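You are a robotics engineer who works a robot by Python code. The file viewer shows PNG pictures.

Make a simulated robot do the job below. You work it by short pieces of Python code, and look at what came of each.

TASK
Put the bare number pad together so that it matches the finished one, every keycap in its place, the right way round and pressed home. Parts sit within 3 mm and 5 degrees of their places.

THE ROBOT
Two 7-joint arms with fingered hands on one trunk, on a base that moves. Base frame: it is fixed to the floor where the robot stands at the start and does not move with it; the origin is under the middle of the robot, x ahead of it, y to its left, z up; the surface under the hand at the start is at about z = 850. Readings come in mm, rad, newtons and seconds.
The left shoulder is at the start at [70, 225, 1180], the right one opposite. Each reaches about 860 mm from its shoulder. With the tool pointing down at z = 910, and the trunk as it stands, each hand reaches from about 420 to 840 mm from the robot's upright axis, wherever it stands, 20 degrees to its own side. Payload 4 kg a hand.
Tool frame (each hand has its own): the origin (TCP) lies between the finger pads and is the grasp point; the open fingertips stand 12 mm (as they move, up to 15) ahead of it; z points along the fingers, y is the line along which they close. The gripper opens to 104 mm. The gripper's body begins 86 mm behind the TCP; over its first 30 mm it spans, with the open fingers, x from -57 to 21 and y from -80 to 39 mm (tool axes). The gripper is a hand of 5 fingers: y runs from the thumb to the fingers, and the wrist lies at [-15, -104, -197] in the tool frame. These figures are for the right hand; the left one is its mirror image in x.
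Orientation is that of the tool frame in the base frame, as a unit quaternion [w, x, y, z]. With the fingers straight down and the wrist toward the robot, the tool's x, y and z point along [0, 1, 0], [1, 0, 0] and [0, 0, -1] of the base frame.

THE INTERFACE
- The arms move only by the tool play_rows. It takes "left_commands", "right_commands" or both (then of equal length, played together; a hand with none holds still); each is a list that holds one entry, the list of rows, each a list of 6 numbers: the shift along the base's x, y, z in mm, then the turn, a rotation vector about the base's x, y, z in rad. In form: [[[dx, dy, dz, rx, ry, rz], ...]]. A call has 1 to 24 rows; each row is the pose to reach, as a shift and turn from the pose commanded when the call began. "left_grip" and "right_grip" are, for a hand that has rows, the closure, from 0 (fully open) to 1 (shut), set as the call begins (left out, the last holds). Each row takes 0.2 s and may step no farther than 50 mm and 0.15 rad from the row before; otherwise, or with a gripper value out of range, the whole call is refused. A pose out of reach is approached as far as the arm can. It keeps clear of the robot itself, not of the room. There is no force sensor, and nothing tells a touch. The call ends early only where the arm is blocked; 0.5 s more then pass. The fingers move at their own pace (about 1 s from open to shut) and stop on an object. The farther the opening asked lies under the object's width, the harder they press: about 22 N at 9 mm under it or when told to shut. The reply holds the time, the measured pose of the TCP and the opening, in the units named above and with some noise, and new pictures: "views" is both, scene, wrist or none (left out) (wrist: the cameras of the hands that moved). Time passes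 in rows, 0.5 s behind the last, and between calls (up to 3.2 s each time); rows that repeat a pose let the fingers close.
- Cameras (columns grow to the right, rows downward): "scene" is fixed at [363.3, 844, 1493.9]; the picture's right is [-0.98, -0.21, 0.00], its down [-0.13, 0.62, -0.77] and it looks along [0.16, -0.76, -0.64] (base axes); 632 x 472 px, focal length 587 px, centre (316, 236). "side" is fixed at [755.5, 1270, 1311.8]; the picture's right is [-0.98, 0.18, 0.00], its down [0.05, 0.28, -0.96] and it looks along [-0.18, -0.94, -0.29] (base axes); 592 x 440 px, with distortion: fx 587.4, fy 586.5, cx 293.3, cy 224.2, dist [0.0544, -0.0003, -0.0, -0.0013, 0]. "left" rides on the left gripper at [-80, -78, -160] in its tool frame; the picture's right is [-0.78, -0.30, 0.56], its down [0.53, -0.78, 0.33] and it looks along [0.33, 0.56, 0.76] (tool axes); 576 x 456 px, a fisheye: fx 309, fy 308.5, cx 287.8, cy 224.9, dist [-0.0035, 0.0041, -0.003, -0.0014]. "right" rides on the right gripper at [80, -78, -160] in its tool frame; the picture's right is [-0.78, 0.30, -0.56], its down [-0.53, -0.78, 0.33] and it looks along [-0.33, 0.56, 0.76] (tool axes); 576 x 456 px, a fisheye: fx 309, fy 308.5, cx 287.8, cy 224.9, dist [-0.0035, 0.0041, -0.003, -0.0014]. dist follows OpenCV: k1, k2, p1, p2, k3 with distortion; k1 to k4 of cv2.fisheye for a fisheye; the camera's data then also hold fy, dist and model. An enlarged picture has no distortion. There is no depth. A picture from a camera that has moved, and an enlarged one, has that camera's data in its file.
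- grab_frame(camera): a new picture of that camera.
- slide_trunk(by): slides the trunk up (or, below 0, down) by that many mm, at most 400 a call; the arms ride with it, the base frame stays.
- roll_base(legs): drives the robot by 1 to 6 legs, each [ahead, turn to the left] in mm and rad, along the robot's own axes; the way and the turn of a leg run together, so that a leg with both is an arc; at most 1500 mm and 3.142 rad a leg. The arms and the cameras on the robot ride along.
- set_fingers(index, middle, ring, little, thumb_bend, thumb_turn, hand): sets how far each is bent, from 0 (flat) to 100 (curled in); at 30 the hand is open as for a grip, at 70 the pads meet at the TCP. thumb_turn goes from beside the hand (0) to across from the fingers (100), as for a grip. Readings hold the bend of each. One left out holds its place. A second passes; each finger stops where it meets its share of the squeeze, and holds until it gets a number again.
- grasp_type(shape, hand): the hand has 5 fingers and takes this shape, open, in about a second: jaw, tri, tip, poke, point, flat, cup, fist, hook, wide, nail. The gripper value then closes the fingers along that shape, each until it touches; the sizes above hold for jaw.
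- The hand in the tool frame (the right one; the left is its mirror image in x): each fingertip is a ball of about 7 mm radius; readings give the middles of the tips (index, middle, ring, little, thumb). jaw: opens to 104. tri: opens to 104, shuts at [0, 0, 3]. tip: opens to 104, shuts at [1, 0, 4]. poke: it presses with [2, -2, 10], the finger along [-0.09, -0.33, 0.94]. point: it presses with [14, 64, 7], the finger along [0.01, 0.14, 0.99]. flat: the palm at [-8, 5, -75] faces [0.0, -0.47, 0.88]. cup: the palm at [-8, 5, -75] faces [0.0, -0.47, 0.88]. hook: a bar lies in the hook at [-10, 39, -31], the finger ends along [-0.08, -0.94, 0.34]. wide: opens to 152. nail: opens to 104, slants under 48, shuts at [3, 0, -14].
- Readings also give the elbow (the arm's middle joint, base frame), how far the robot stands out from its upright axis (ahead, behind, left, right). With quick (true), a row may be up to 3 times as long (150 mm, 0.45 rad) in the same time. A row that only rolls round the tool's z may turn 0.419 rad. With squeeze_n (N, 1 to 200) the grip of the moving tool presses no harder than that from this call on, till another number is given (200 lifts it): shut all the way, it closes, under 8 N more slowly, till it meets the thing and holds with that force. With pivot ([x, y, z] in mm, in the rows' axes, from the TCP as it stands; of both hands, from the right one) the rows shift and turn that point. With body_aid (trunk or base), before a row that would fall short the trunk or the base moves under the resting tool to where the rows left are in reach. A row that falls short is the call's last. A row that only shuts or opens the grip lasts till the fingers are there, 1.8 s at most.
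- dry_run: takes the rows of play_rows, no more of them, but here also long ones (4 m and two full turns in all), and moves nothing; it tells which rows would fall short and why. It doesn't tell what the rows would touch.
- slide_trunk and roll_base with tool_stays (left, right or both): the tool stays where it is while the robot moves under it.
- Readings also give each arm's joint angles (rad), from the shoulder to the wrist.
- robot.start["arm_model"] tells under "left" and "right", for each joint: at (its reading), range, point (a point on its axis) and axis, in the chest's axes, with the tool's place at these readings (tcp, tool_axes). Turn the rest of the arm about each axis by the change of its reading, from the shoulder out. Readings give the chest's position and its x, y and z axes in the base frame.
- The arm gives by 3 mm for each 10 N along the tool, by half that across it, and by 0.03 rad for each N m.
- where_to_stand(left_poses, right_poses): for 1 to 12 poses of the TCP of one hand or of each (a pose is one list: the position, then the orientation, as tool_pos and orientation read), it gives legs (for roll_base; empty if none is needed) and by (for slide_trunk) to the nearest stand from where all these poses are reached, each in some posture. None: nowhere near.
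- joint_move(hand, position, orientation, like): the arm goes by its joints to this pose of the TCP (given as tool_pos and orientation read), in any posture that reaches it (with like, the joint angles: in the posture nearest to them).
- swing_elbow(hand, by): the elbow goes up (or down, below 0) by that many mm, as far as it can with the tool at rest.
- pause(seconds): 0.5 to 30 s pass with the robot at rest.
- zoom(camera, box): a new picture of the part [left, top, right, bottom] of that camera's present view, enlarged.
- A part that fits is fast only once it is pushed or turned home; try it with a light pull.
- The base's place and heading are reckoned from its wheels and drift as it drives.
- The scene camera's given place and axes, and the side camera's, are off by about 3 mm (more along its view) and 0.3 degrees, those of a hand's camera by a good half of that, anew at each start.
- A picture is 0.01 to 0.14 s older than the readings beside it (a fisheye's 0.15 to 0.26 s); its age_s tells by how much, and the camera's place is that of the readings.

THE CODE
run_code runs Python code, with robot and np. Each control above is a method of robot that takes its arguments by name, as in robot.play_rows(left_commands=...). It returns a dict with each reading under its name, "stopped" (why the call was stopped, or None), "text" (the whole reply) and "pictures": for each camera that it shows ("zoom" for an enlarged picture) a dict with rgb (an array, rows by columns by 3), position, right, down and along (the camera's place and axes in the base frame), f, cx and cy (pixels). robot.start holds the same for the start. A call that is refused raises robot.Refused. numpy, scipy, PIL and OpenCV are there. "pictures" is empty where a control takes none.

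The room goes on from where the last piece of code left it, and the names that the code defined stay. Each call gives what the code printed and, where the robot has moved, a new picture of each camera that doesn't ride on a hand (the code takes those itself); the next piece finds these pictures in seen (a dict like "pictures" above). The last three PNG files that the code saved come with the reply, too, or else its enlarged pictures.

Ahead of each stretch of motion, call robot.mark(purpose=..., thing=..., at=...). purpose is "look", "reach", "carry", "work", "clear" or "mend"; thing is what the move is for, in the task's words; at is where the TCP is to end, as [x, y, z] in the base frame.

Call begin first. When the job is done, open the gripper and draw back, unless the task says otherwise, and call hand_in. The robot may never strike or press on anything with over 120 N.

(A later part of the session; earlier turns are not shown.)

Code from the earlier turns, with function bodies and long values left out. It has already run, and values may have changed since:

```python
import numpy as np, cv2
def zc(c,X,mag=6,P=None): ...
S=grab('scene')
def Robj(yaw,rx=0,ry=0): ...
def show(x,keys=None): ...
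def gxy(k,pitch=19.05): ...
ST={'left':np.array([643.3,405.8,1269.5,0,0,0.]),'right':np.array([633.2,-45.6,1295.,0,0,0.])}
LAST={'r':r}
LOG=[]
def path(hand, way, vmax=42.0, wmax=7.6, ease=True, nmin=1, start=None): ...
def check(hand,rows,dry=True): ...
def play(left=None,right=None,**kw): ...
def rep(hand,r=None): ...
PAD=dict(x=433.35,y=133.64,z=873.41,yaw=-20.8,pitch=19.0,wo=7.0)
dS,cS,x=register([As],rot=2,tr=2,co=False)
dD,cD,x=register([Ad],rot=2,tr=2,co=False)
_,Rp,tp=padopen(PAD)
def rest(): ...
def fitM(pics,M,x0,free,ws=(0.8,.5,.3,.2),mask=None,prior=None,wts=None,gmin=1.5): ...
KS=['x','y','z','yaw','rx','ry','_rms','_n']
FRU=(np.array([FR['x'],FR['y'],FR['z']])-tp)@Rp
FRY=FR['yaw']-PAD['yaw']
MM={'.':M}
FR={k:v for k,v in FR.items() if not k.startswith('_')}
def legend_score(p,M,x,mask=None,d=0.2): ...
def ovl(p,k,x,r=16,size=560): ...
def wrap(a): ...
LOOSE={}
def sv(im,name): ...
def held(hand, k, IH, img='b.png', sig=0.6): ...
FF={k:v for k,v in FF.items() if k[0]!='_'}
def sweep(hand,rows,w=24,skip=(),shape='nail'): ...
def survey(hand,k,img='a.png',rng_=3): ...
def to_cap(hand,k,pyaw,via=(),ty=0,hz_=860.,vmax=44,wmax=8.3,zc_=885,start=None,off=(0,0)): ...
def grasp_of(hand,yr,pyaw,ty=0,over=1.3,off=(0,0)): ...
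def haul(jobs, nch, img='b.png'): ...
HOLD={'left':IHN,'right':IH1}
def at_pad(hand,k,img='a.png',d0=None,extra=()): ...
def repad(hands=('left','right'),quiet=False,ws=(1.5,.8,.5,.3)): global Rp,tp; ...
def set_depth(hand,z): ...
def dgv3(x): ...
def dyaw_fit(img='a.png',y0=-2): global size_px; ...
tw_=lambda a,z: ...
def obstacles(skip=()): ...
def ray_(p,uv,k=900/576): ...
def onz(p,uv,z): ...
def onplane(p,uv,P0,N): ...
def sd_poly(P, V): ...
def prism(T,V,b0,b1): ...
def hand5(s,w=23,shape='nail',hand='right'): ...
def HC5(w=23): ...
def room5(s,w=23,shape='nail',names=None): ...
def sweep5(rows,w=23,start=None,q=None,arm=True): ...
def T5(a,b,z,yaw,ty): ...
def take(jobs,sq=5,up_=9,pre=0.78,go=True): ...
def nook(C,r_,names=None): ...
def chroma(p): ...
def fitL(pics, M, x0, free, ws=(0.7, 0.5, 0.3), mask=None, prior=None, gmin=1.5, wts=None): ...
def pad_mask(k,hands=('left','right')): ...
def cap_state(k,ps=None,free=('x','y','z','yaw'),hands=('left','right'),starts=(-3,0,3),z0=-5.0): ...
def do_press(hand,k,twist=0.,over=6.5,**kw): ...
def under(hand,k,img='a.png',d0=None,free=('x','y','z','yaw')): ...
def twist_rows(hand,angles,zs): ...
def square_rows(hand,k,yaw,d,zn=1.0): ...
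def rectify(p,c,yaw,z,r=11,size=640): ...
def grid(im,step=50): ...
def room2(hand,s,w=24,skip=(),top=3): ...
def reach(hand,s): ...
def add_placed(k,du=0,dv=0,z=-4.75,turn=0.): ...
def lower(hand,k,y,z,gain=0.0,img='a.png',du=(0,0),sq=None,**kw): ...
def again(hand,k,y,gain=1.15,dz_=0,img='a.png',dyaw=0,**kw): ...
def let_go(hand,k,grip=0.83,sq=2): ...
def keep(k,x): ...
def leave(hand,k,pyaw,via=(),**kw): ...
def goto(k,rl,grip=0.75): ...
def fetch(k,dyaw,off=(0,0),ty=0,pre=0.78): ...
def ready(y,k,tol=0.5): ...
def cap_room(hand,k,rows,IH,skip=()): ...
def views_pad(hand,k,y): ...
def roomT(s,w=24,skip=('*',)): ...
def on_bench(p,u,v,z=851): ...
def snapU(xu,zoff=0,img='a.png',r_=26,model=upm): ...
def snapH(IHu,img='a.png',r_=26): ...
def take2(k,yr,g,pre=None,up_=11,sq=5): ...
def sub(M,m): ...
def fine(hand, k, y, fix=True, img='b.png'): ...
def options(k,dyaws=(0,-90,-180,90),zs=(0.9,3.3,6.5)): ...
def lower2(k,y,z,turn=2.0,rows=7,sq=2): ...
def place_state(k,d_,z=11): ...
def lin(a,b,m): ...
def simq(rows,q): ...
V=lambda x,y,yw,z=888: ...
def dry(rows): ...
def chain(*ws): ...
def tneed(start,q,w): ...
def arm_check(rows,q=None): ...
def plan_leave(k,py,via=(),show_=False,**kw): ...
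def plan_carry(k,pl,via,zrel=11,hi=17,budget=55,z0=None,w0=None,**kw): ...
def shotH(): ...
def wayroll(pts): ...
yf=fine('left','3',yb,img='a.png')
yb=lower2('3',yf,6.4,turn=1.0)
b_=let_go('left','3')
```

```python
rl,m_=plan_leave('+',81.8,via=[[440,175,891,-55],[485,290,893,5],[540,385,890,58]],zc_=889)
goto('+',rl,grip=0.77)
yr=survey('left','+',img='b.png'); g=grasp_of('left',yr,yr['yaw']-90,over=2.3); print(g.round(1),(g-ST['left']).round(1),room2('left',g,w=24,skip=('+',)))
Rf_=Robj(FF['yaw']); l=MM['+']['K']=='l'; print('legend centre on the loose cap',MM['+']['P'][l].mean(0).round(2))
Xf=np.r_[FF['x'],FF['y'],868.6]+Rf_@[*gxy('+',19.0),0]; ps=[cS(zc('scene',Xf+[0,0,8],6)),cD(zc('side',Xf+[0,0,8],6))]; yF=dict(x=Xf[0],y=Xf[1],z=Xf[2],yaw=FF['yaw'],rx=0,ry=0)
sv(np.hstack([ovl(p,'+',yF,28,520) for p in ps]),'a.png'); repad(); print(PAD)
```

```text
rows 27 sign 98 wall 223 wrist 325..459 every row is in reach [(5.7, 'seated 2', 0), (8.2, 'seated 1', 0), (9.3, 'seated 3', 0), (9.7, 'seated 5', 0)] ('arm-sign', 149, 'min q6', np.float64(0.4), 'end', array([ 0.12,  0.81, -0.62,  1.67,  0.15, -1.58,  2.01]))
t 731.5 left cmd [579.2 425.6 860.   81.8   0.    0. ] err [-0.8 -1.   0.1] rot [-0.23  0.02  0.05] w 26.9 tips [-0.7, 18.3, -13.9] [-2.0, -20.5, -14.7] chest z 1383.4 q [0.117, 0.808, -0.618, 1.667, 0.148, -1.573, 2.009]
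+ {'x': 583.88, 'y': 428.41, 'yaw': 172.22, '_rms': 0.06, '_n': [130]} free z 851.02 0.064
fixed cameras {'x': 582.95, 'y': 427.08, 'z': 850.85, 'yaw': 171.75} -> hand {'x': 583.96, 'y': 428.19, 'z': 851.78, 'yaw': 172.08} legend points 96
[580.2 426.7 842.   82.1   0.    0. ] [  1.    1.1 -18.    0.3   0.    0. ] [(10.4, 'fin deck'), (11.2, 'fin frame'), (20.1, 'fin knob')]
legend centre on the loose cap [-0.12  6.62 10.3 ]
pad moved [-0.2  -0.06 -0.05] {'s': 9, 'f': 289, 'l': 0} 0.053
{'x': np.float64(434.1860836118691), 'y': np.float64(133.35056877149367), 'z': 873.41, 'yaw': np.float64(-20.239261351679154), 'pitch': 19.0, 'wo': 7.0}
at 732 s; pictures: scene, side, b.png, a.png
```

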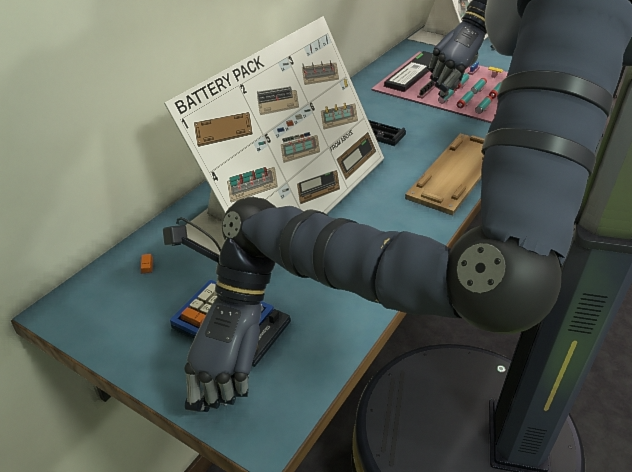

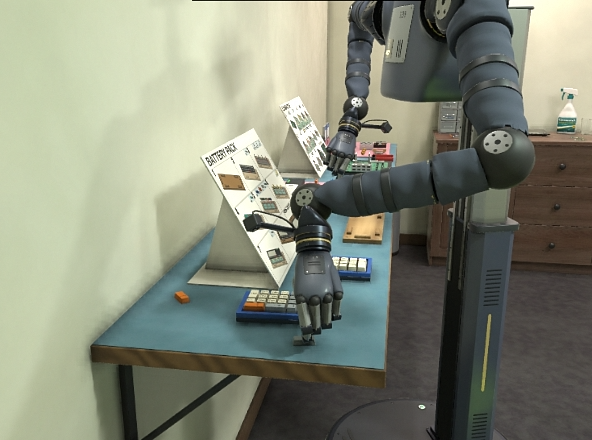

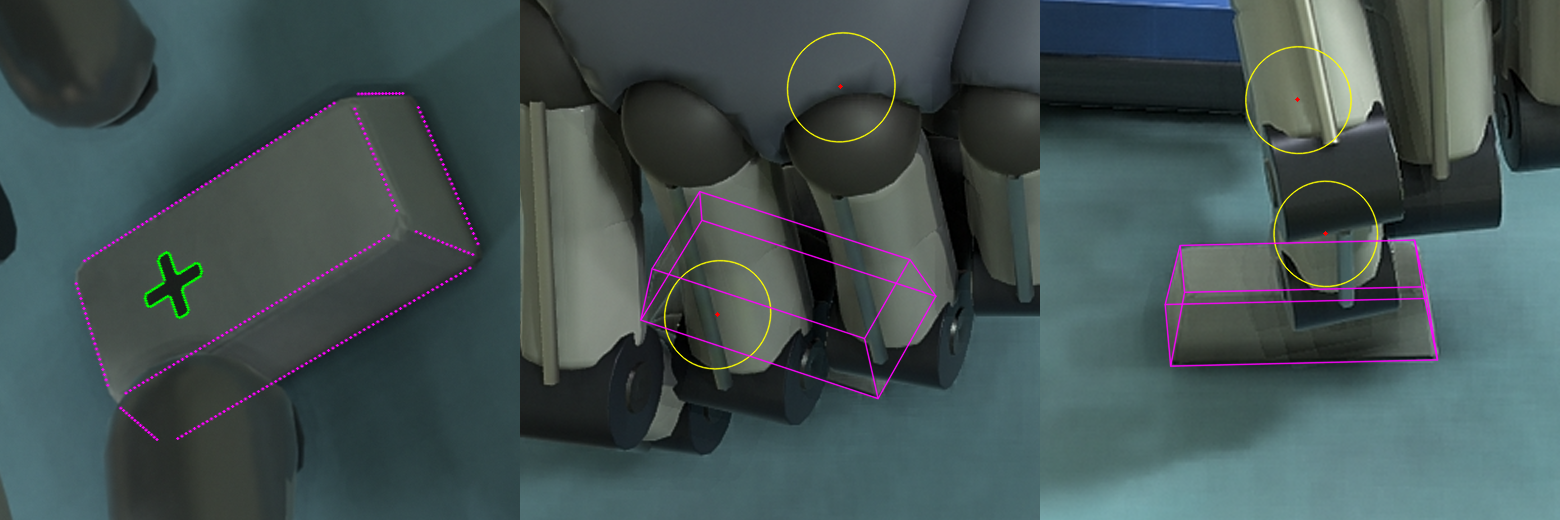

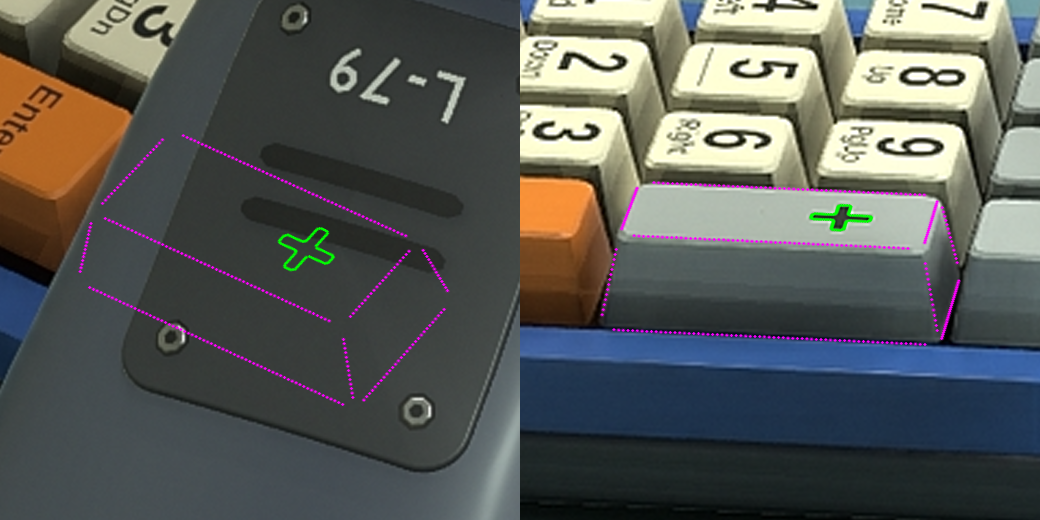

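```python
def setpad(x,y,yaw):
    global tp,Rp
    PAD.update(x=x,y=y,yaw=yaw); tp=np.array([x,y,PAD['z']]); Rp=Robj(yaw); f=tp+Rp@FRU; FR.update(x=f[0],y=f[1],yaw=yaw+FRY)
setpad(PAD['x']+0.2,PAD['y']+0.06,PAD['yaw']+0.05)
g[2]-=1.2; g=take2('+',yr,g); set_depth('left',-6.0)
s_=ST['left'].copy(); q_=np.array(LAST['r']['left_joint angles']); pl=place_state('+',-90); D_=pl[3]-s_[3]
for fr in ((.08,.25,.55),(.15,.4,.7),(.12,.35,.7)):
    w=[np.r_[xy,z_,s_[3]+D_*b,0,0] for xy,b,z_ in zip(([530,410],[462,325],[450,205]),fr,(857,858,880))]+[pl]; print(fr,tneed(s_,q_,w))
```

```text
t 732.6 left cmd [580.2 426.7 840.8  82.1   0.    0. ] err [ 0.4 -0.   1.6] rot [-0.11  0.12  0.35] w 26.2 tips [-3.2, 18.2, -12.9] [-2.0, -20.5, -14.7] chest z 1383.4 q [0.122, 0.777, -0.627, 1.602, 0.124, -1.534, 2.014]
t 733.3 left cmd [580.2 426.7 839.8  82.1   0.    0. ] err [-0.2 -3.   3.1] rot [-0.11  0.01  0.01] w 24.1 tips [-2.9, 18.3, -14.3] [-2.0, -20.5, -14.7] chest z 1383.9 q [0.12, 0.775, -0.628, 1.602, 0.119, -1.532, 2.016]
t 734.4 left cmd [580.2 426.7 839.8  82.1   0.    0. ] err [0.2 0.3 3.6] rot [-0.02 -0.23  0.01] w 14.8 tips [-2.8, 14.6, -13.9] [-2.7, -15.5, -15.1] chest z 1383.2 q [0.12, 0.777, -0.627, 1.602, 0.12, -1.532, 2.016]
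gripped 24 {'x': 584.79, 'y': 425.64, 'z': 850.28, 'yaw': 169.76, 'rx': -3.17, 'ry': 1.3, '_rms': 0.03, '_n': [222]} [-4.07 -3.21 -8.49]
t 735.3 left cmd [580.2 426.7 850.8  82.1   0.    0. ] err [-1.2 -1.6  0. ] rot [0.   0.   0.01] w 12.7 tips [-4.3, 12.5, -13.9] [-2.7, -15.5, -15.1] chest z 1382.7 q [0.127, 0.803, -0.639, 1.641, 0.145, -1.557, 2.025]
held 21 {'x': 583.62, 'y': 427.5, 'z': 858.58, 'yaw': 170.45, 'rx': -1.25, 'ry': 2.62, '_rms': 0.04, '_n': [222]} [-2.65 -1.54 -5.79] w 12.7
[-2.55 -1.44 -5.6 ]
(0.08, 0.25, 0.55) (np.float64(10.4), array([-1146.,  1763.,   611.]), np.float64(0.26), np.float64(0.21), array([ 1.28,  0.65, -2.36,  1.94,  1.43, -0.26, -0.78]))
(0.15, 0.4, 0.7) (np.float64(10.3), array([-797., 2063.,  466.]), np.float64(0.26), np.float64(0.21), array([ 1.28,  0.65, -2.36,  1.94,  1.43, -0.26, -0.78]))
(0.12, 0.35, 0.7) (np.float64(10.5), array([-910., 2106.,  500.]), np.float64(0.22), np.float64(0.16), array([ 1.31,  0.63, -2.4 ,  1.94,  1.43, -0.22, -0.76]))
at 735 s; pictures: scene, side, a.png
```

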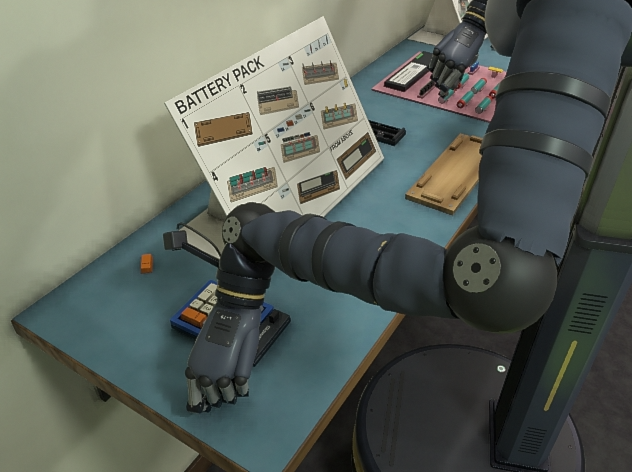

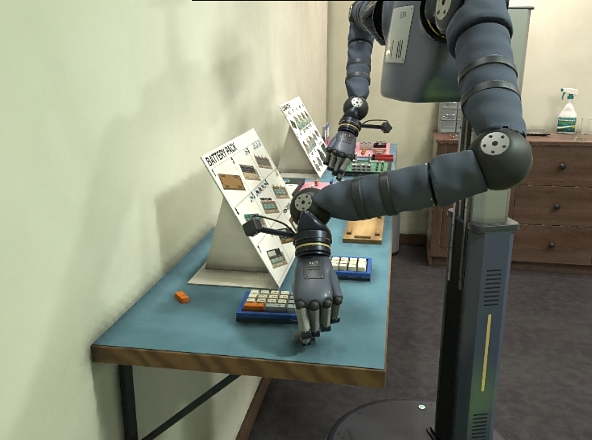

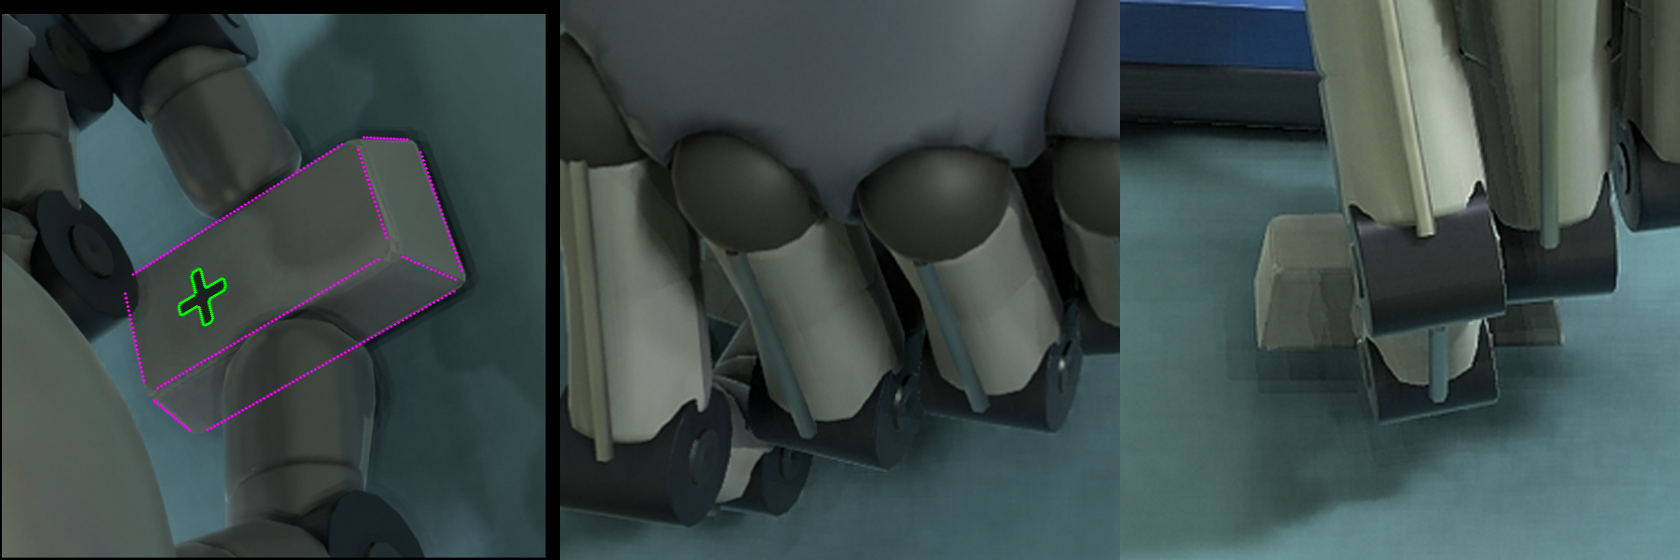

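```python
for pts in ([[535,398,864],[478,315,864],[455,200,881]],[[545,385,878],[492,290,880],[455,190,882]],[[530,405,858],[470,320,860],[462,215,879]]):
  for fr in ((.1,.3,.6),(.15,.4,.62),(.2,.42,.55)):
    w=[np.r_[p_,s_[3]+D_*b,0,0] for p_,b in zip(pts,fr)]+[pl]; rr=path('left',w,vmax=16,wmax=6); print(pts[1],fr,tneed(s_,q_,w),sweep('left',rr[:-3],w=14,skip=('+',))[0],cap_room('left','+',rr[:-3],HOLD['left'])[0])
```

```text
[478, 315, 864] (0.1, 0.3, 0.6) (np.float64(8.5), array([-1033.,  1686.,   507.]), np.float64(0.29), np.float64(0.26), array([ 1.24,  0.68, -2.31,  1.94,  1.43, -0.3 , -0.8 ])) (7.0, 'seated 6', 31) (7.3, 'fin deck', 4)
[478, 315, 864] (0.15, 0.4, 0.62) (np.float64(8.3), array([-833., 1650.,  460.]), np.float64(0.36), np.float64(0.35), array([ 1.17,  0.73, -2.2 ,  1.94,  1.41, -0.37, -0.84])) (7.0, 'seated 6', 31) (7.5, 'seated 3', 31)
[478, 315, 864] (0.2, 0.42, 0.55) (np.float64(9.0), array([-905., 1598.,  543.]), np.float64(0.4), np.float64(0.32), array([ 1.12,  0.75, -2.13,  1.94,  1.4 , -0.42, -0.86])) (6.6, 'seated 6', 34) (7.1, 'seated 6', 34)
[492, 290, 880] (0.1, 0.3, 0.6) (np.float64(8.5), array([-1202.,  1694.,   461.]), np.float64(0.25), np.float64(0.2), array([ 1.29,  0.65, -2.37,  1.94,  1.43, -0.25, -0.77])) (6.8, 'seated 6', 31) (5.4, 'fin knob', 5)
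[492, 290, 880] (0.15, 0.4, 0.62) (np.float64(7.5), array([-911., 1495.,  437.]), np.float64(0.36), np.float64(0.34), array([ 1.16,  0.73, -2.2 ,  1.94,  1.41, -0.38, -0.84])) (6.9, 'seated 6', 30) (5.4, 'fin knob', 6)
[492, 290, 880] (0.2, 0.42, 0.55) (np.float64(8.6), array([-966., 1448.,  519.]), np.float64(0.4), np.float64(0.32), array([ 1.12,  0.75, -2.14,  1.94,  1.4 , -0.42, -0.86])) (6.5, 'seated 6', 33) (5.4, 'fin knob', 7)
[470, 320, 860] (0.1, 0.3, 0.6) (np.float64(9.2), array([-1012.,  1835.,   523.]), np.float64(0.26), np.float64(0.21), array([ 1.28,  0.65, -2.36,  1.94,  1.43, -0.26, -0.78])) (6.3, 'seated 5', 31) (6.7, 'seated 6', 31)
[470, 320, 860] (0.15, 0.4, 0.62) (np.float64(9.0), array([-801., 1796.,  466.]), np.float64(0.32), np.float64(0.3), array([ 1.21,  0.7 , -2.26,  1.94,  1.42, -0.33, -0.82])) (6.4, 'seated 5', 30) (6.8, 'seated 6', 30)
[470, 320, 860] (0.2, 0.42, 0.55) (np.float64(8.8), array([-815., 1663.,  526.]), np.float64(0.39), np.float64(0.35), array([ 1.14,  0.74, -2.16,  1.94,  1.4 , -0.41, -0.85])) (6.1, 'seated 6', 33) (6.5, 'seated 6', 33)
at 735 s; pictures: none, as the robot has not moved
```

```python
via=[[*p_,s_[3]+D_*b] for p_,b in zip([[535,400,865],[476,317,864],[455,200,881]],(.17,.42,.63))]
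w,r,n_=plan_carry('+',-110,via,budget=48,z0=856,wmax=5.5)
robot.mark(purpose='carry',thing='keycap +',at=[float(v) for v in r[-1][:3]])
haul({'left':('+',HOLD['left'],r)},n_); yb=at_pad('left','+',d0=np.r_[-2.3,-1.4,-0.2,0,0,0],img='c.png'); print('turn',round(yb['yaw']-PAD['yaw'],1)); yf=fine('left','+',yb,img='a.png')
```

```text
gentle: rows 84 in 4 calls; bias [-49. 104.  29.]
rows 84 sign 76 wall 225 wrist 339..462 every row is in reach ('arm-sign', 144, 'min q6', np.float64(0.37), 'end', array([ 1.15,  0.74, -2.18,  1.94,  1.38, -0.38, -0.8 ]))
[(4.6, 'seated 9', 83), (5.6, 'seated 6', 83), (8.1, 'fin deck', 4), (8.1, 'seated 8', 83)] [(5.2, 'seated -', 83), (5.4, 'seated 6', 83), (5.4, 'seated 9', 83), (5.5, 'seated *', 83)]
held 27 {'x': 507.36, 'y': 369.25, 'z': 872.25, 'yaw': 119.04, 'rx': -1.5, 'ry': 2.07, '_rms': 0.03, '_n': [220]} [-3.06 -1.19 -5.67] w 12.9
Traceback (most recent call last):
  File "code384", line 4, in <module>
    haul({'left':('+',HOLD['left'],r)},n_); yb=at_pad('left','+',d0=np.r_[-2.3,-1.4,-0.2,0,0,0],img='c.png'); print('turn',round(yb['yaw']-PAD['yaw'],1)); yf=fine('left','+',yb,img='a.png')
    ~~~~^^^^^^^^^^^^^^^^^^^^^^^^^^^^^^^^^^
  File "code169", line 19, in haul
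    if w<5: raise RuntimeError(h_+' lost it')
            ^^^^^^^^^^^^^^^^^^^^^^^^^^^^^^^^^
RuntimeError: left lost it
at 744 s; pictures: scene, side, b.png
```

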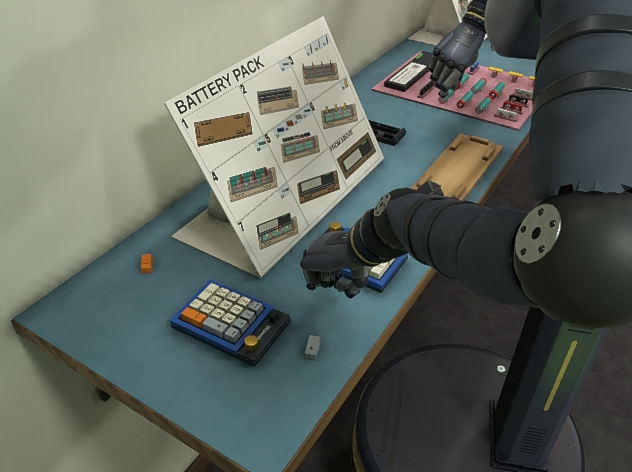

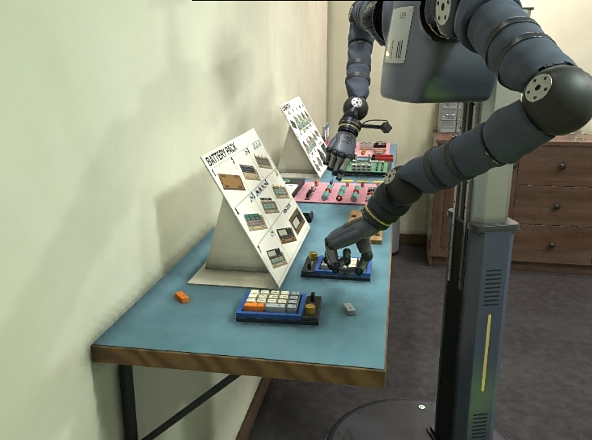

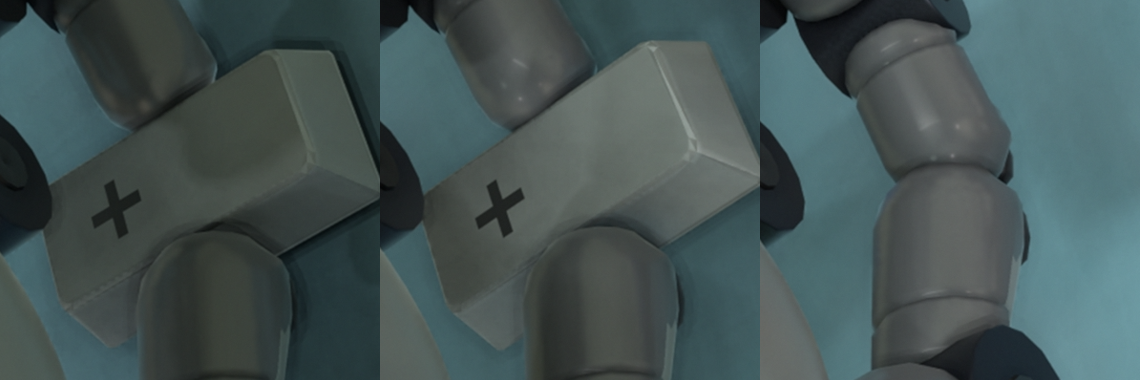

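```python
X=on_bench(S,312,346,857); print(X); ps=[cS(zc('scene',X,6)),cD(zc('side',X,6))]; best=None
for yw in (75,90,105,255,270,285):
  for dx_ in (-2,2):
    y=fitM(ps,MM['+'],dict(LOOSE['+'],x=X[0]+dx_,y=X[1]+2,z=850.7,yaw=yw),['x','y','yaw'],ws=(3,2,1.2,.7,.4,.25)); y['_l']=sum(legend_score(p,MM['+'],y)[0] for p in ps)
    if best is None or y['_l']>best['_l']: best=y
print(show(best,KS),best['_l']); LOOSE['+'].update(x=best['x'],y=best['y'],z=850.85,yaw=wrap(best['yaw'])); sv(np.hstack([ovl(p,'+',best,30,560) for p in ps]),'a.png')
options('+'); print(ST['left'],LAST['r']['left_joint angles'])
```

```text
[478.10753507 323.80235904 857.        ]
{'x': 477.58, 'y': 325.29, 'z': 850.7, 'yaw': 90.89, 'rx': 0.0, 'ry': 0.0, '_rms': 0.08, '_n': [212, 201]} 76.2066650390625
+ pick 91 [(38.9, 'fin deck'), (50.9, 'fin dongle'), (60.5, 'fin knob')] wrist 407 | place -20 [(-2.2, 'seated -'), (-0.2, 'seated .')] [-1.1, 1.5]
+ pick 1 [(5.1, 'fin deck'), (13.0, 'fin knob'), (15.6, 'fin dongle')] wrist 384 | place -110 [(-3.5, 'seated 9'), (-1.9, 'seated 6')] [-1.9, 1.1]
+ pick -89 [(8.0, 'fin dongle'), (9.6, 'fin deck'), (22.2, 'fin knob')] wrist 471 | place -200 [(-2.3, 'seated -'), (0.8, 'pad keys')] [0.1, 3.3]
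+ pick -179 [(-1.4, 'fin deck'), (9.8, 'fin dongle'), (23.5, 'fin knob')] wrist 489 | place 70 [(-3.0, 'seated 6'), (-2.4, 'seated 9')] [-1.6, 1.2]
[460.3458124  234.71549366 877.03614804 -25.80059164  -0.           0.        ] [-0.021, 1.182, -1.07, 2.149, -0.154, -0.637, 1.11]
at 744 s; pictures: a.png
```

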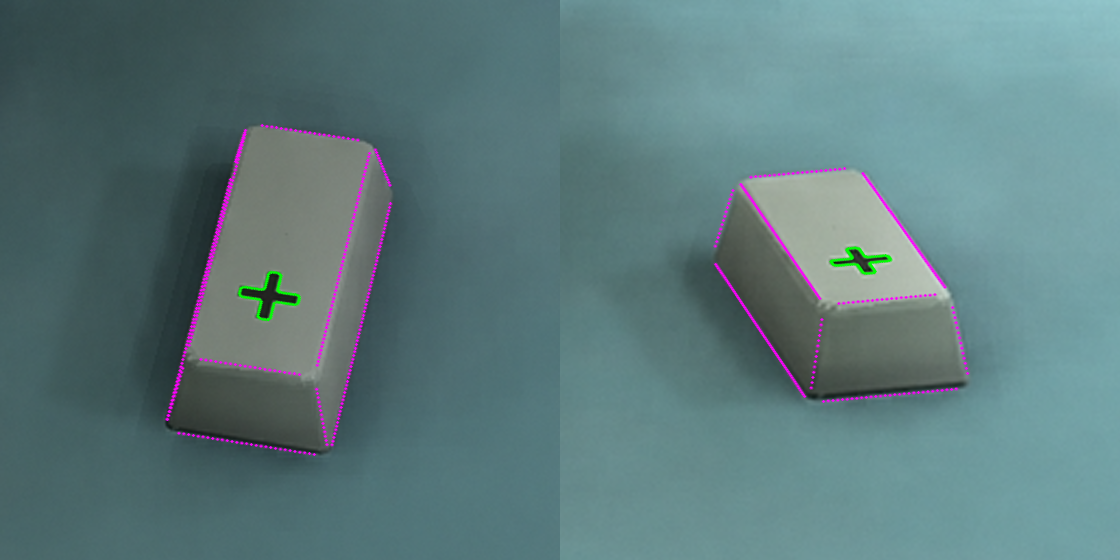

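```python
print(np.hstack([r[18:44,:4],np.diff(r,axis=0)[17:43,:4]]).round(2)); print([(t_,np.round(np.array(d_['left'][1])-d_['left'][0][:3],1)) for t_,d_ in LOG[-4:]]); print(LAST['r']['text'])
```

```text
[[510.97 375.97 864.69  31.53  -4.27  -4.9   -0.08  -3.09]
 [507.5  371.79 864.62  29.01  -3.47  -4.18  -0.07  -2.52]
 [505.96 369.84 864.58  27.88  -1.54  -1.95  -0.03  -1.13]
 [503.76 367.05 864.54  26.27  -2.2   -2.79  -0.05  -1.61]
 [499.33 361.07 864.43  22.95  -4.43  -5.98  -0.1   -3.32]
 [494.93 354.67 864.33  19.54  -4.4   -6.4   -0.1   -3.41]
 [490.63 347.9  864.24  16.06  -4.3   -6.77  -0.1   -3.48]
 [486.55 340.86 864.15  12.56  -4.08  -7.05  -0.09  -3.51]
 [482.83 333.67 864.08   9.08  -3.73  -7.19  -0.07  -3.48]
 [479.57 326.49 864.03   5.69  -3.26  -7.18  -0.05  -3.39]
 [476.85 319.44 864.     2.44  -2.72  -7.05  -0.02  -3.25]
 [474.63 312.45 864.13  -0.63  -2.21  -6.99   0.13  -3.07]
 [472.71 305.31 864.64  -3.46  -1.92  -7.14   0.51  -2.83]
 [471.   298.09 865.46  -6.07  -1.71  -7.23   0.82  -2.62]
 [469.45 290.84 866.51  -8.52  -1.54  -7.25   1.04  -2.45]
 [468.05 283.62 867.7  -10.85  -1.41  -7.22   1.19  -2.33]
 [466.75 276.44 868.99 -13.08  -1.3   -7.17   1.29  -2.23]
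 [465.55 269.33 870.34 -15.24  -1.21  -7.11   1.35  -2.16]
 [464.42 262.31 871.72 -17.34  -1.13  -7.02   1.38  -2.11]
 [463.36 255.42 873.09 -19.41  -1.05  -6.89   1.37  -2.06]
 [462.36 248.67 874.42 -21.45  -1.    -6.75   1.33  -2.04]
 [461.4  242.07 875.69 -23.47  -0.96  -6.6    1.27  -2.03]
 [460.66 236.89 876.66 -25.09  -0.75  -5.19   0.97  -1.62]
 [460.35 234.72 877.04 -25.8   -0.31  -2.17   0.38  -0.71]
 [459.9  231.61 877.57 -26.81  -0.44  -3.1    0.54  -1.01]
 [459.03 225.58 878.56 -28.84  -0.87  -6.03   0.98  -2.03]]
[(734.4, array([0.2, 0.3, 3.6])), (735.3, array([-1.2, -1.6,  0. ])), (739.8, array([0.9, 0.1, 0.2])), (744.4, array([ 0.6, -3.1,  1.7]))]
t: 744.4
left_tool_pos: [460.9, 231.6, 878.7]
left_orientation: [0.0, 0.847, 0.531, -0.001]
left_grip_width: 0.0
left_shape: nail
left_bend: [76.0, 100.0, 100.0, 100.0, 51.0, 100.0]
left_fingertips: [[-5.3, 4.3, -14.6], [7.8, -3.3, -57.0], [25.4, -5.3, -64.2], [36.0, -5.4, -68.6], [-2.1, -6.9, -14.7]]
left_joint angles: [-0.021, 1.182, -1.07, 2.149, -0.154, -0.637, 1.11]
left_elbow: [246.1, 522.4, 1239.6]
right_tool_pos: [333.8, -313.6, 950.4]
right_orientation: [0.13, 0.174, 0.976, -0.021]
right_grip_width: 24.8
right_shape: nail
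right_bend: [71.0, 93.0, 95.0, 96.0, 50.0, 100.0]
right_fingertips: [[1.7, 19.5, -14.2], [-7.9, -3.8, -47.3], [-25.0, -7.1, -55.3], [-36.2, -7.8, -60.7], [3.2, -20.9, -15.0]]
right_joint angles: [0.777, 1.761, -2.18, 2.318, -1.428, -0.209, 1.567]
right_elbow: [199.1, -551.6, 1404.7]
left joints allow a turn about the tool's z of: [0.698, -2.443]
trunk travel left (down, up): [-878.0, 62.0]
robot x, y, heading: [170.0, 2.1, -0.0]
stands out: [342.0, 270.0, 598.0, 623.0]
chest position: [169.7, -1.6, 1381.0]
chest axes: [[1.0, 0.0012, -0.0001], [-0.0012, 1.0, 0.0001], [0.0001, -0.0001, 1.0]]
at 744 s; pictures: none, as the robot has not moved
```

```python
rl=to_cap('left','+',0.9,zc_=879,off=(0,0)); rl[:,2]=np.minimum(rl[:,2],879); sw_=sweep('left',rl,skip=('+',)); print(rl.round(1),sw_,check('left',rl)); assert sw_[0][0]>4
robot.mark(purpose='mend',thing='keycap +',at=[float(v) for v in rl[-1][:3]]); play(left=rl,left_grip=0.77,squeeze_n=200); rest(); rep('left')
yr=survey('left','+',img='b.png'); g=grasp_of('left',yr,yr['yaw']-90,over=2.6); print(g.round(1),(g-ST['left']).round(1),room2('left',g,w=24,skip=('+',)))
```

```text
[[462.7 247.4 879.  -22.1  -0.    0. ]
 [467.  270.4 879.  -15.3  -0.    0. ]
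 [471.3 293.3 877.   -8.6  -0.    0. ]
 [475.6 316.3 868.9  -1.8   0.    0. ]
 [477.3 325.5 863.    0.9   0.    0. ]
 [477.3 325.5 860.    0.9   0.    0. ]] [(15.1, 'fin deck', 5), (21.2, 'fin dongle', 4), (21.5, 'fin knob', 5), (36.6, 'fin frame', 5)] rows 6 sign 97 wall 335 wrist 340..368 | every row is in reach
t 746.7 left cmd [477.3 325.5 860.    0.9   0.    0. ] err [-2.  -2.6 -0.6] rot [ 0.   -0.16  0.4 ] w 23.9 tips [-2.1, 18.8, -14.0] [-1.9, -19.9, -15.1] chest z 1383.8 q [-0.171, 1.225, -0.923, 2.042, -0.297, -0.744, 1.6]
+ {'x': 479.45, 'y': 327.21, 'yaw': 91.03, '_rms': 0.1, '_n': [132]} free z 850.23 0.062
fixed cameras {'x': 477.58, 'y': 325.29, 'z': 850.85, 'yaw': 90.89} -> hand {'x': 479.59, 'y': 327.31, 'z': 851.15, 'yaw': 91.01} legend points 98
[479.3 327.6 841.1   1.    0.    0. ] [  2.    2.  -18.9   0.1   0.    0. ] [(3.6, 'fin deck'), (10.0, 'fin knob'), (16.7, 'fin dongle')]
at 747 s; pictures: scene, side, b.png
```

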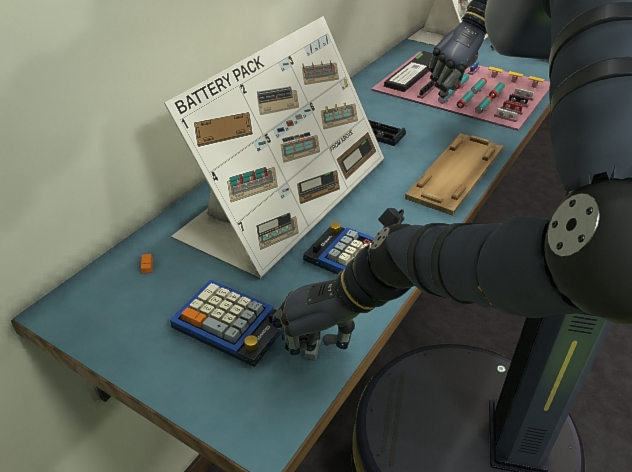

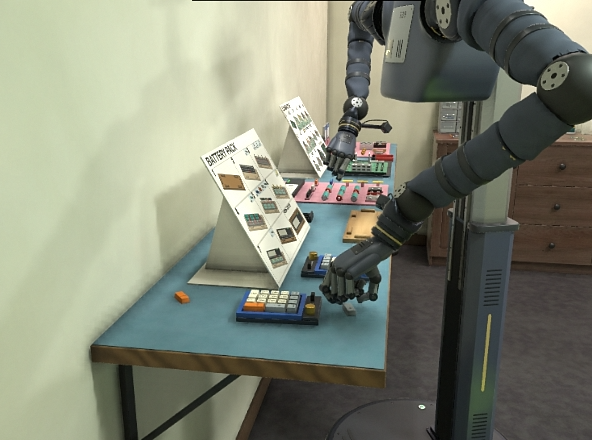

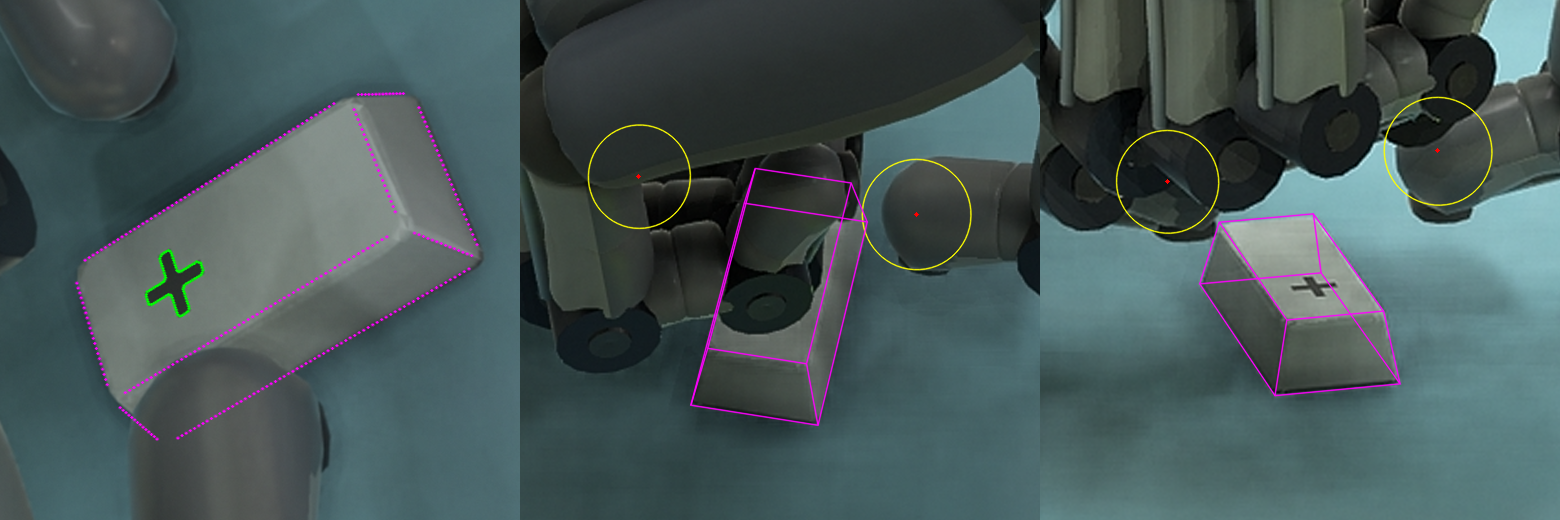

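```python
g[2]-=0.8; g=take2('+',yr,g); set_depth('left',-6.0)
s_=ST['left'].copy(); q_=np.array(LAST['r']['left_joint angles']); pl=place_state('+',-90); D_=pl[3]-s_[3]
for fr in ((.1,.3,.65),(.2,.42,.7),(.03,.15,.5)):
    via=[[*p_,s_[3]+D_*b] for p_,b in zip([[469,275,859],[459,215,877],[448,155,882]],fr)]; print(fr,tneed(s_,q_,[np.r_[v,0,0] for v in via]+[pl]))
```

```text
t 747.5 left cmd [479.3 327.6 840.3   1.    0.    0. ] err [-0.5 -2.7  2.4] rot [-0.16 -0.33  0.12] w 24.3 tips [-2.1, 18.8, -14.0] [-1.9, -19.9, -15.1] chest z 1383.3 q [-0.164, 1.182, -0.923, 1.974, -0.312, -0.707, 1.592]
t 748.6 left cmd [479.3 327.6 840.3   1.    0.    0. ] err [ 0.5 -2.1  1.3] rot [ 0.   -0.49  0.12] w 15.0 tips [-2.9, 14.9, -13.6] [-2.6, -14.8, -15.7] chest z 1383.3 q [-0.166, 1.18, -0.922, 1.974, -0.316, -0.707, 1.595]
gripped 27 {'x': 477.97, 'y': 326.33, 'z': 849.65, 'yaw': 87.76, 'rx': -3.05, 'ry': 0.64, '_rms': 0.05, '_n': [232]} [-3.86 -2.44 -7.4 ]
t 749.5 left cmd [479.3 327.6 851.3   1.    0.    0. ] err [-0.6 -1.9  1.4] rot [ 0.   -0.16  0.12] w 13.5 tips [-2.9, 14.9, -13.6] [-3.1, -15.0, -14.5] chest z 1383.3 q [-0.168, 1.206, -0.916, 2.011, -0.295, -0.723, 1.59]
held 21 {'x': 479.16, 'y': 326.66, 'z': 859.49, 'yaw': 91.35, 'rx': -1.6, 'ry': 0.86, '_rms': 0.03, '_n': [235]} [-3.55 -1.24 -6.25] w 13.5
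[-3.19 -0.89 -5.6 ]
(0.1, 0.3, 0.65) (np.float64(4.4), array([-424.,  490.,  262.]), np.float64(0.36), np.float64(0.37), array([ 1.16,  0.73, -2.19,  1.94,  1.41, -0.38, -0.84]))
(0.2, 0.42, 0.7) (np.float64(3.4), array([-413.,  657.,  202.]), np.float64(0.28), np.float64(0.25), array([ 1.25,  0.68, -2.31,  1.94,  1.43, -0.29, -0.8 ]))
(0.03, 0.15, 0.5) (np.float64(5.6), array([-552.,  462.,  337.]), np.float64(0.4), np.float64(0.33), array([ 1.12,  0.75, -2.13,  1.94,  1.4 , -0.42, -0.86]))
at 750 s; pictures: scene, side, a.png
```

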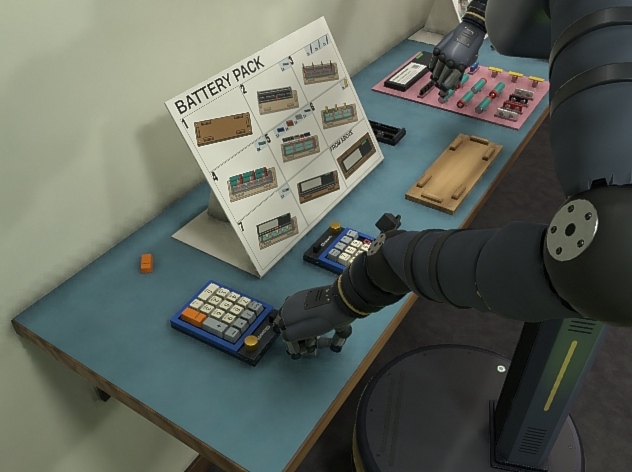

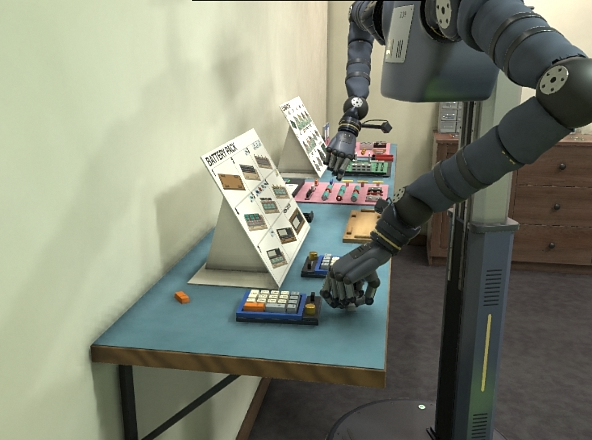

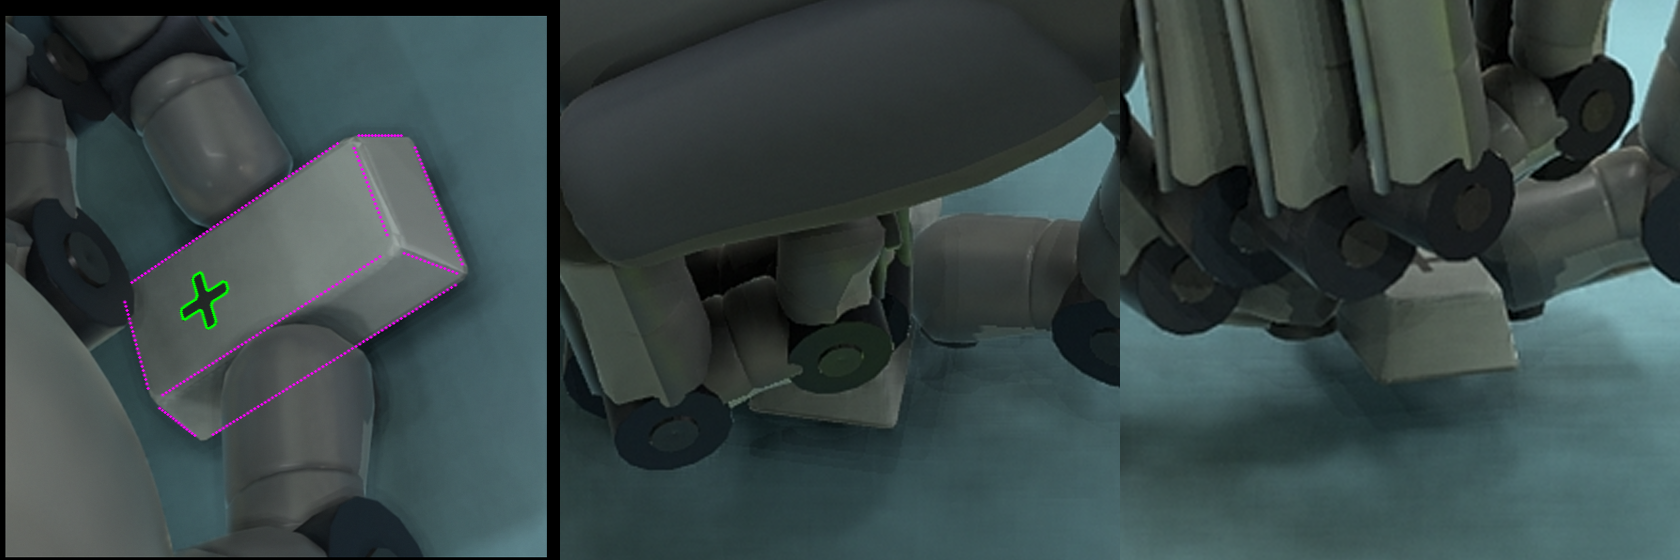

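```python
import inspect
via=[[*p_,s_[3]+D_*b] for p_,b in zip([[469,275,859],[459,215,877],[448,155,882]],(.1,.3,.65))]
w,r,n_=plan_carry('+',-110,via,budget=52,z0=853,wmax=5.5)
print(len(r),n_); print(np.round(w,1)); print(np.round(r[::4],1))
print(held('left','+',HOLD['left'],img='c.png'))
```

```text
gentle: rows 36 in 2 calls; bias [-65.  73.  41.]
rows 36 sign 76 wall 295 wrist 342..397 every row is in reach ('arm-sign', 141, 'min q6', np.float64(0.36), 'end', array([ 1.16,  0.73, -2.18,  1.93,  1.44, -0.39, -0.88]))
[(4.6, 'seated 9', 35), (6.1, 'seated 6', 35), (8.0, 'seated 8', 35), (9.9, 'seated 7', 19)] [(5.2, 'seated -', 35), (5.4, 'seated 6', 35), (5.4, 'seated 9', 35), (5.5, 'seated *', 35)]
36 2
[[ 477.3  317.   853.    -0.3    0.     0. ]
 [ 469.   275.   859.   -10.1   -0.    -0. ]
 [ 459.   215.   877.   -32.3   -0.    -0. ]
 [ 448.   155.   882.   -71.3   -0.    -0. ]
 [ 438.8  106.8  881.  -105.    -0.    -0. ]
 [ 437.2   99.   876.  -110.5   -0.    -0. ]]
[[ 478.1  321.2  852.3    0.2    0.     0. ]
 [ 468.8  274.   859.2  -10.4   -0.    -0. ]
 [ 461.7  231.   873.1  -25.3   -0.    -0. ]
 [ 456.6  201.3  878.7  -39.7   -0.    -0. ]
 [ 452.8  180.9  880.8  -53.    -0.    -0. ]
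 [ 450.1  166.2  881.8  -63.4   -0.    -0. ]
 [ 446.2  145.6  882.   -77.7   -0.    -0. ]
 [ 442.7  127.   881.8  -90.7   -0.    -0. ]
 [ 439.   108.1  881.1 -104.1   -0.    -0. ]]
held 32 {'x': 479.03, 'y': 326.52, 'z': 859.7, 'yaw': 91.4, 'rx': -1.54, 'ry': 0.8, '_rms': 0.03, '_n': [234]} [-3.68 -1.37 -6.46] w 13.5
(np.float32(31.735321), (array([[ 0.00637542,  0.99961757,  0.02690858],
       [ 0.99988281, -0.00674703,  0.01374191],
       [ 0.01391821,  0.02681782, -0.99954344]]), array([-3.67805167, -1.37496794, -6.45579137])))
at 750 s; pictures: scene, side, c.png
```

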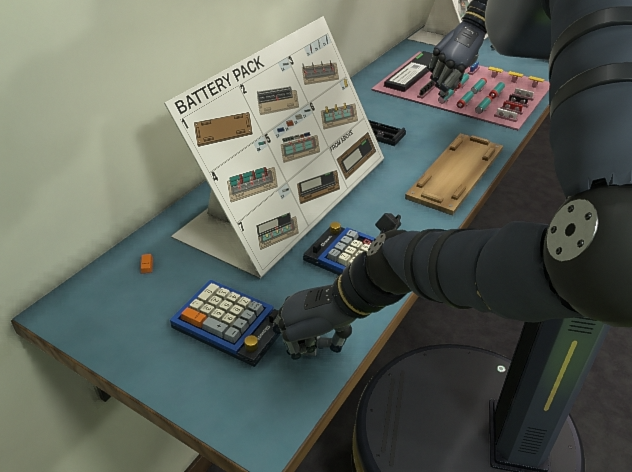

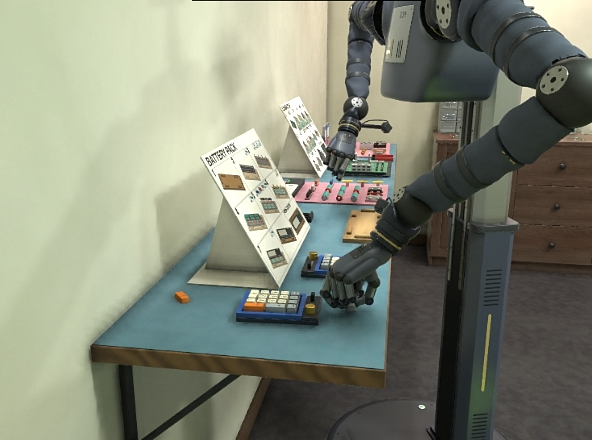

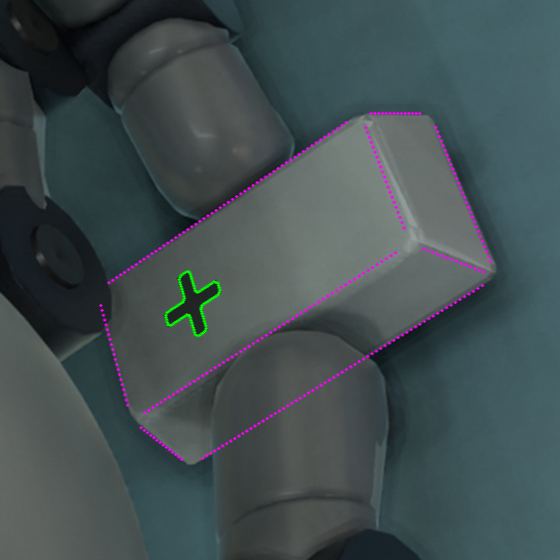

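```python
robot.mark(purpose='carry',thing='keycap +',at=[float(v) for v in r[-1][:3]])
haul({'left':('+',HOLD['left'],r)},n_)
yb=at_pad('left','+',d0=np.r_[-2.3,-1.4,-0.2,0,0,0],img='c.png'); print('turn',round(yb['yaw']-PAD['yaw'],1))
```

```text
held 34 {'x': 450.32, 'y': 181.04, 'z': 888.63, 'yaw': 33.72, 'rx': -1.49, 'ry': 0.57, '_rms': 0.03, '_n': [233]} [-3.02 -1.3  -5.69] w 13.7
held 39 {'x': 435.67, 'y': 104.3, 'z': 884.2, 'yaw': -22.52, 'rx': -1.19, 'ry': 0.36, '_rms': 0.04, '_n': [234]} [-3.37 -1.56 -6.19] w 13.6
reg [-2.11 -1.42 -0.1  -1.91  1.03 -1.64] {'s': 48, 'f': 321, 'l': 1970} 0.097
hand   39 38 {'yaw': -22.54, 'rx': -1.04, 'ry': 0.27, '_rms': 0.04, '_n': [222]} [ 0.55  0.39 10.5 ]
stereo [(32, -0.9, 0.2), (3, 2.0, 0.7)] [ 0.42  0.27 11.  ]
in hand [-3.45 -1.68 -6.41]
turn -2.3
at 758 s; pictures: scene, side, b.png, c.png
```

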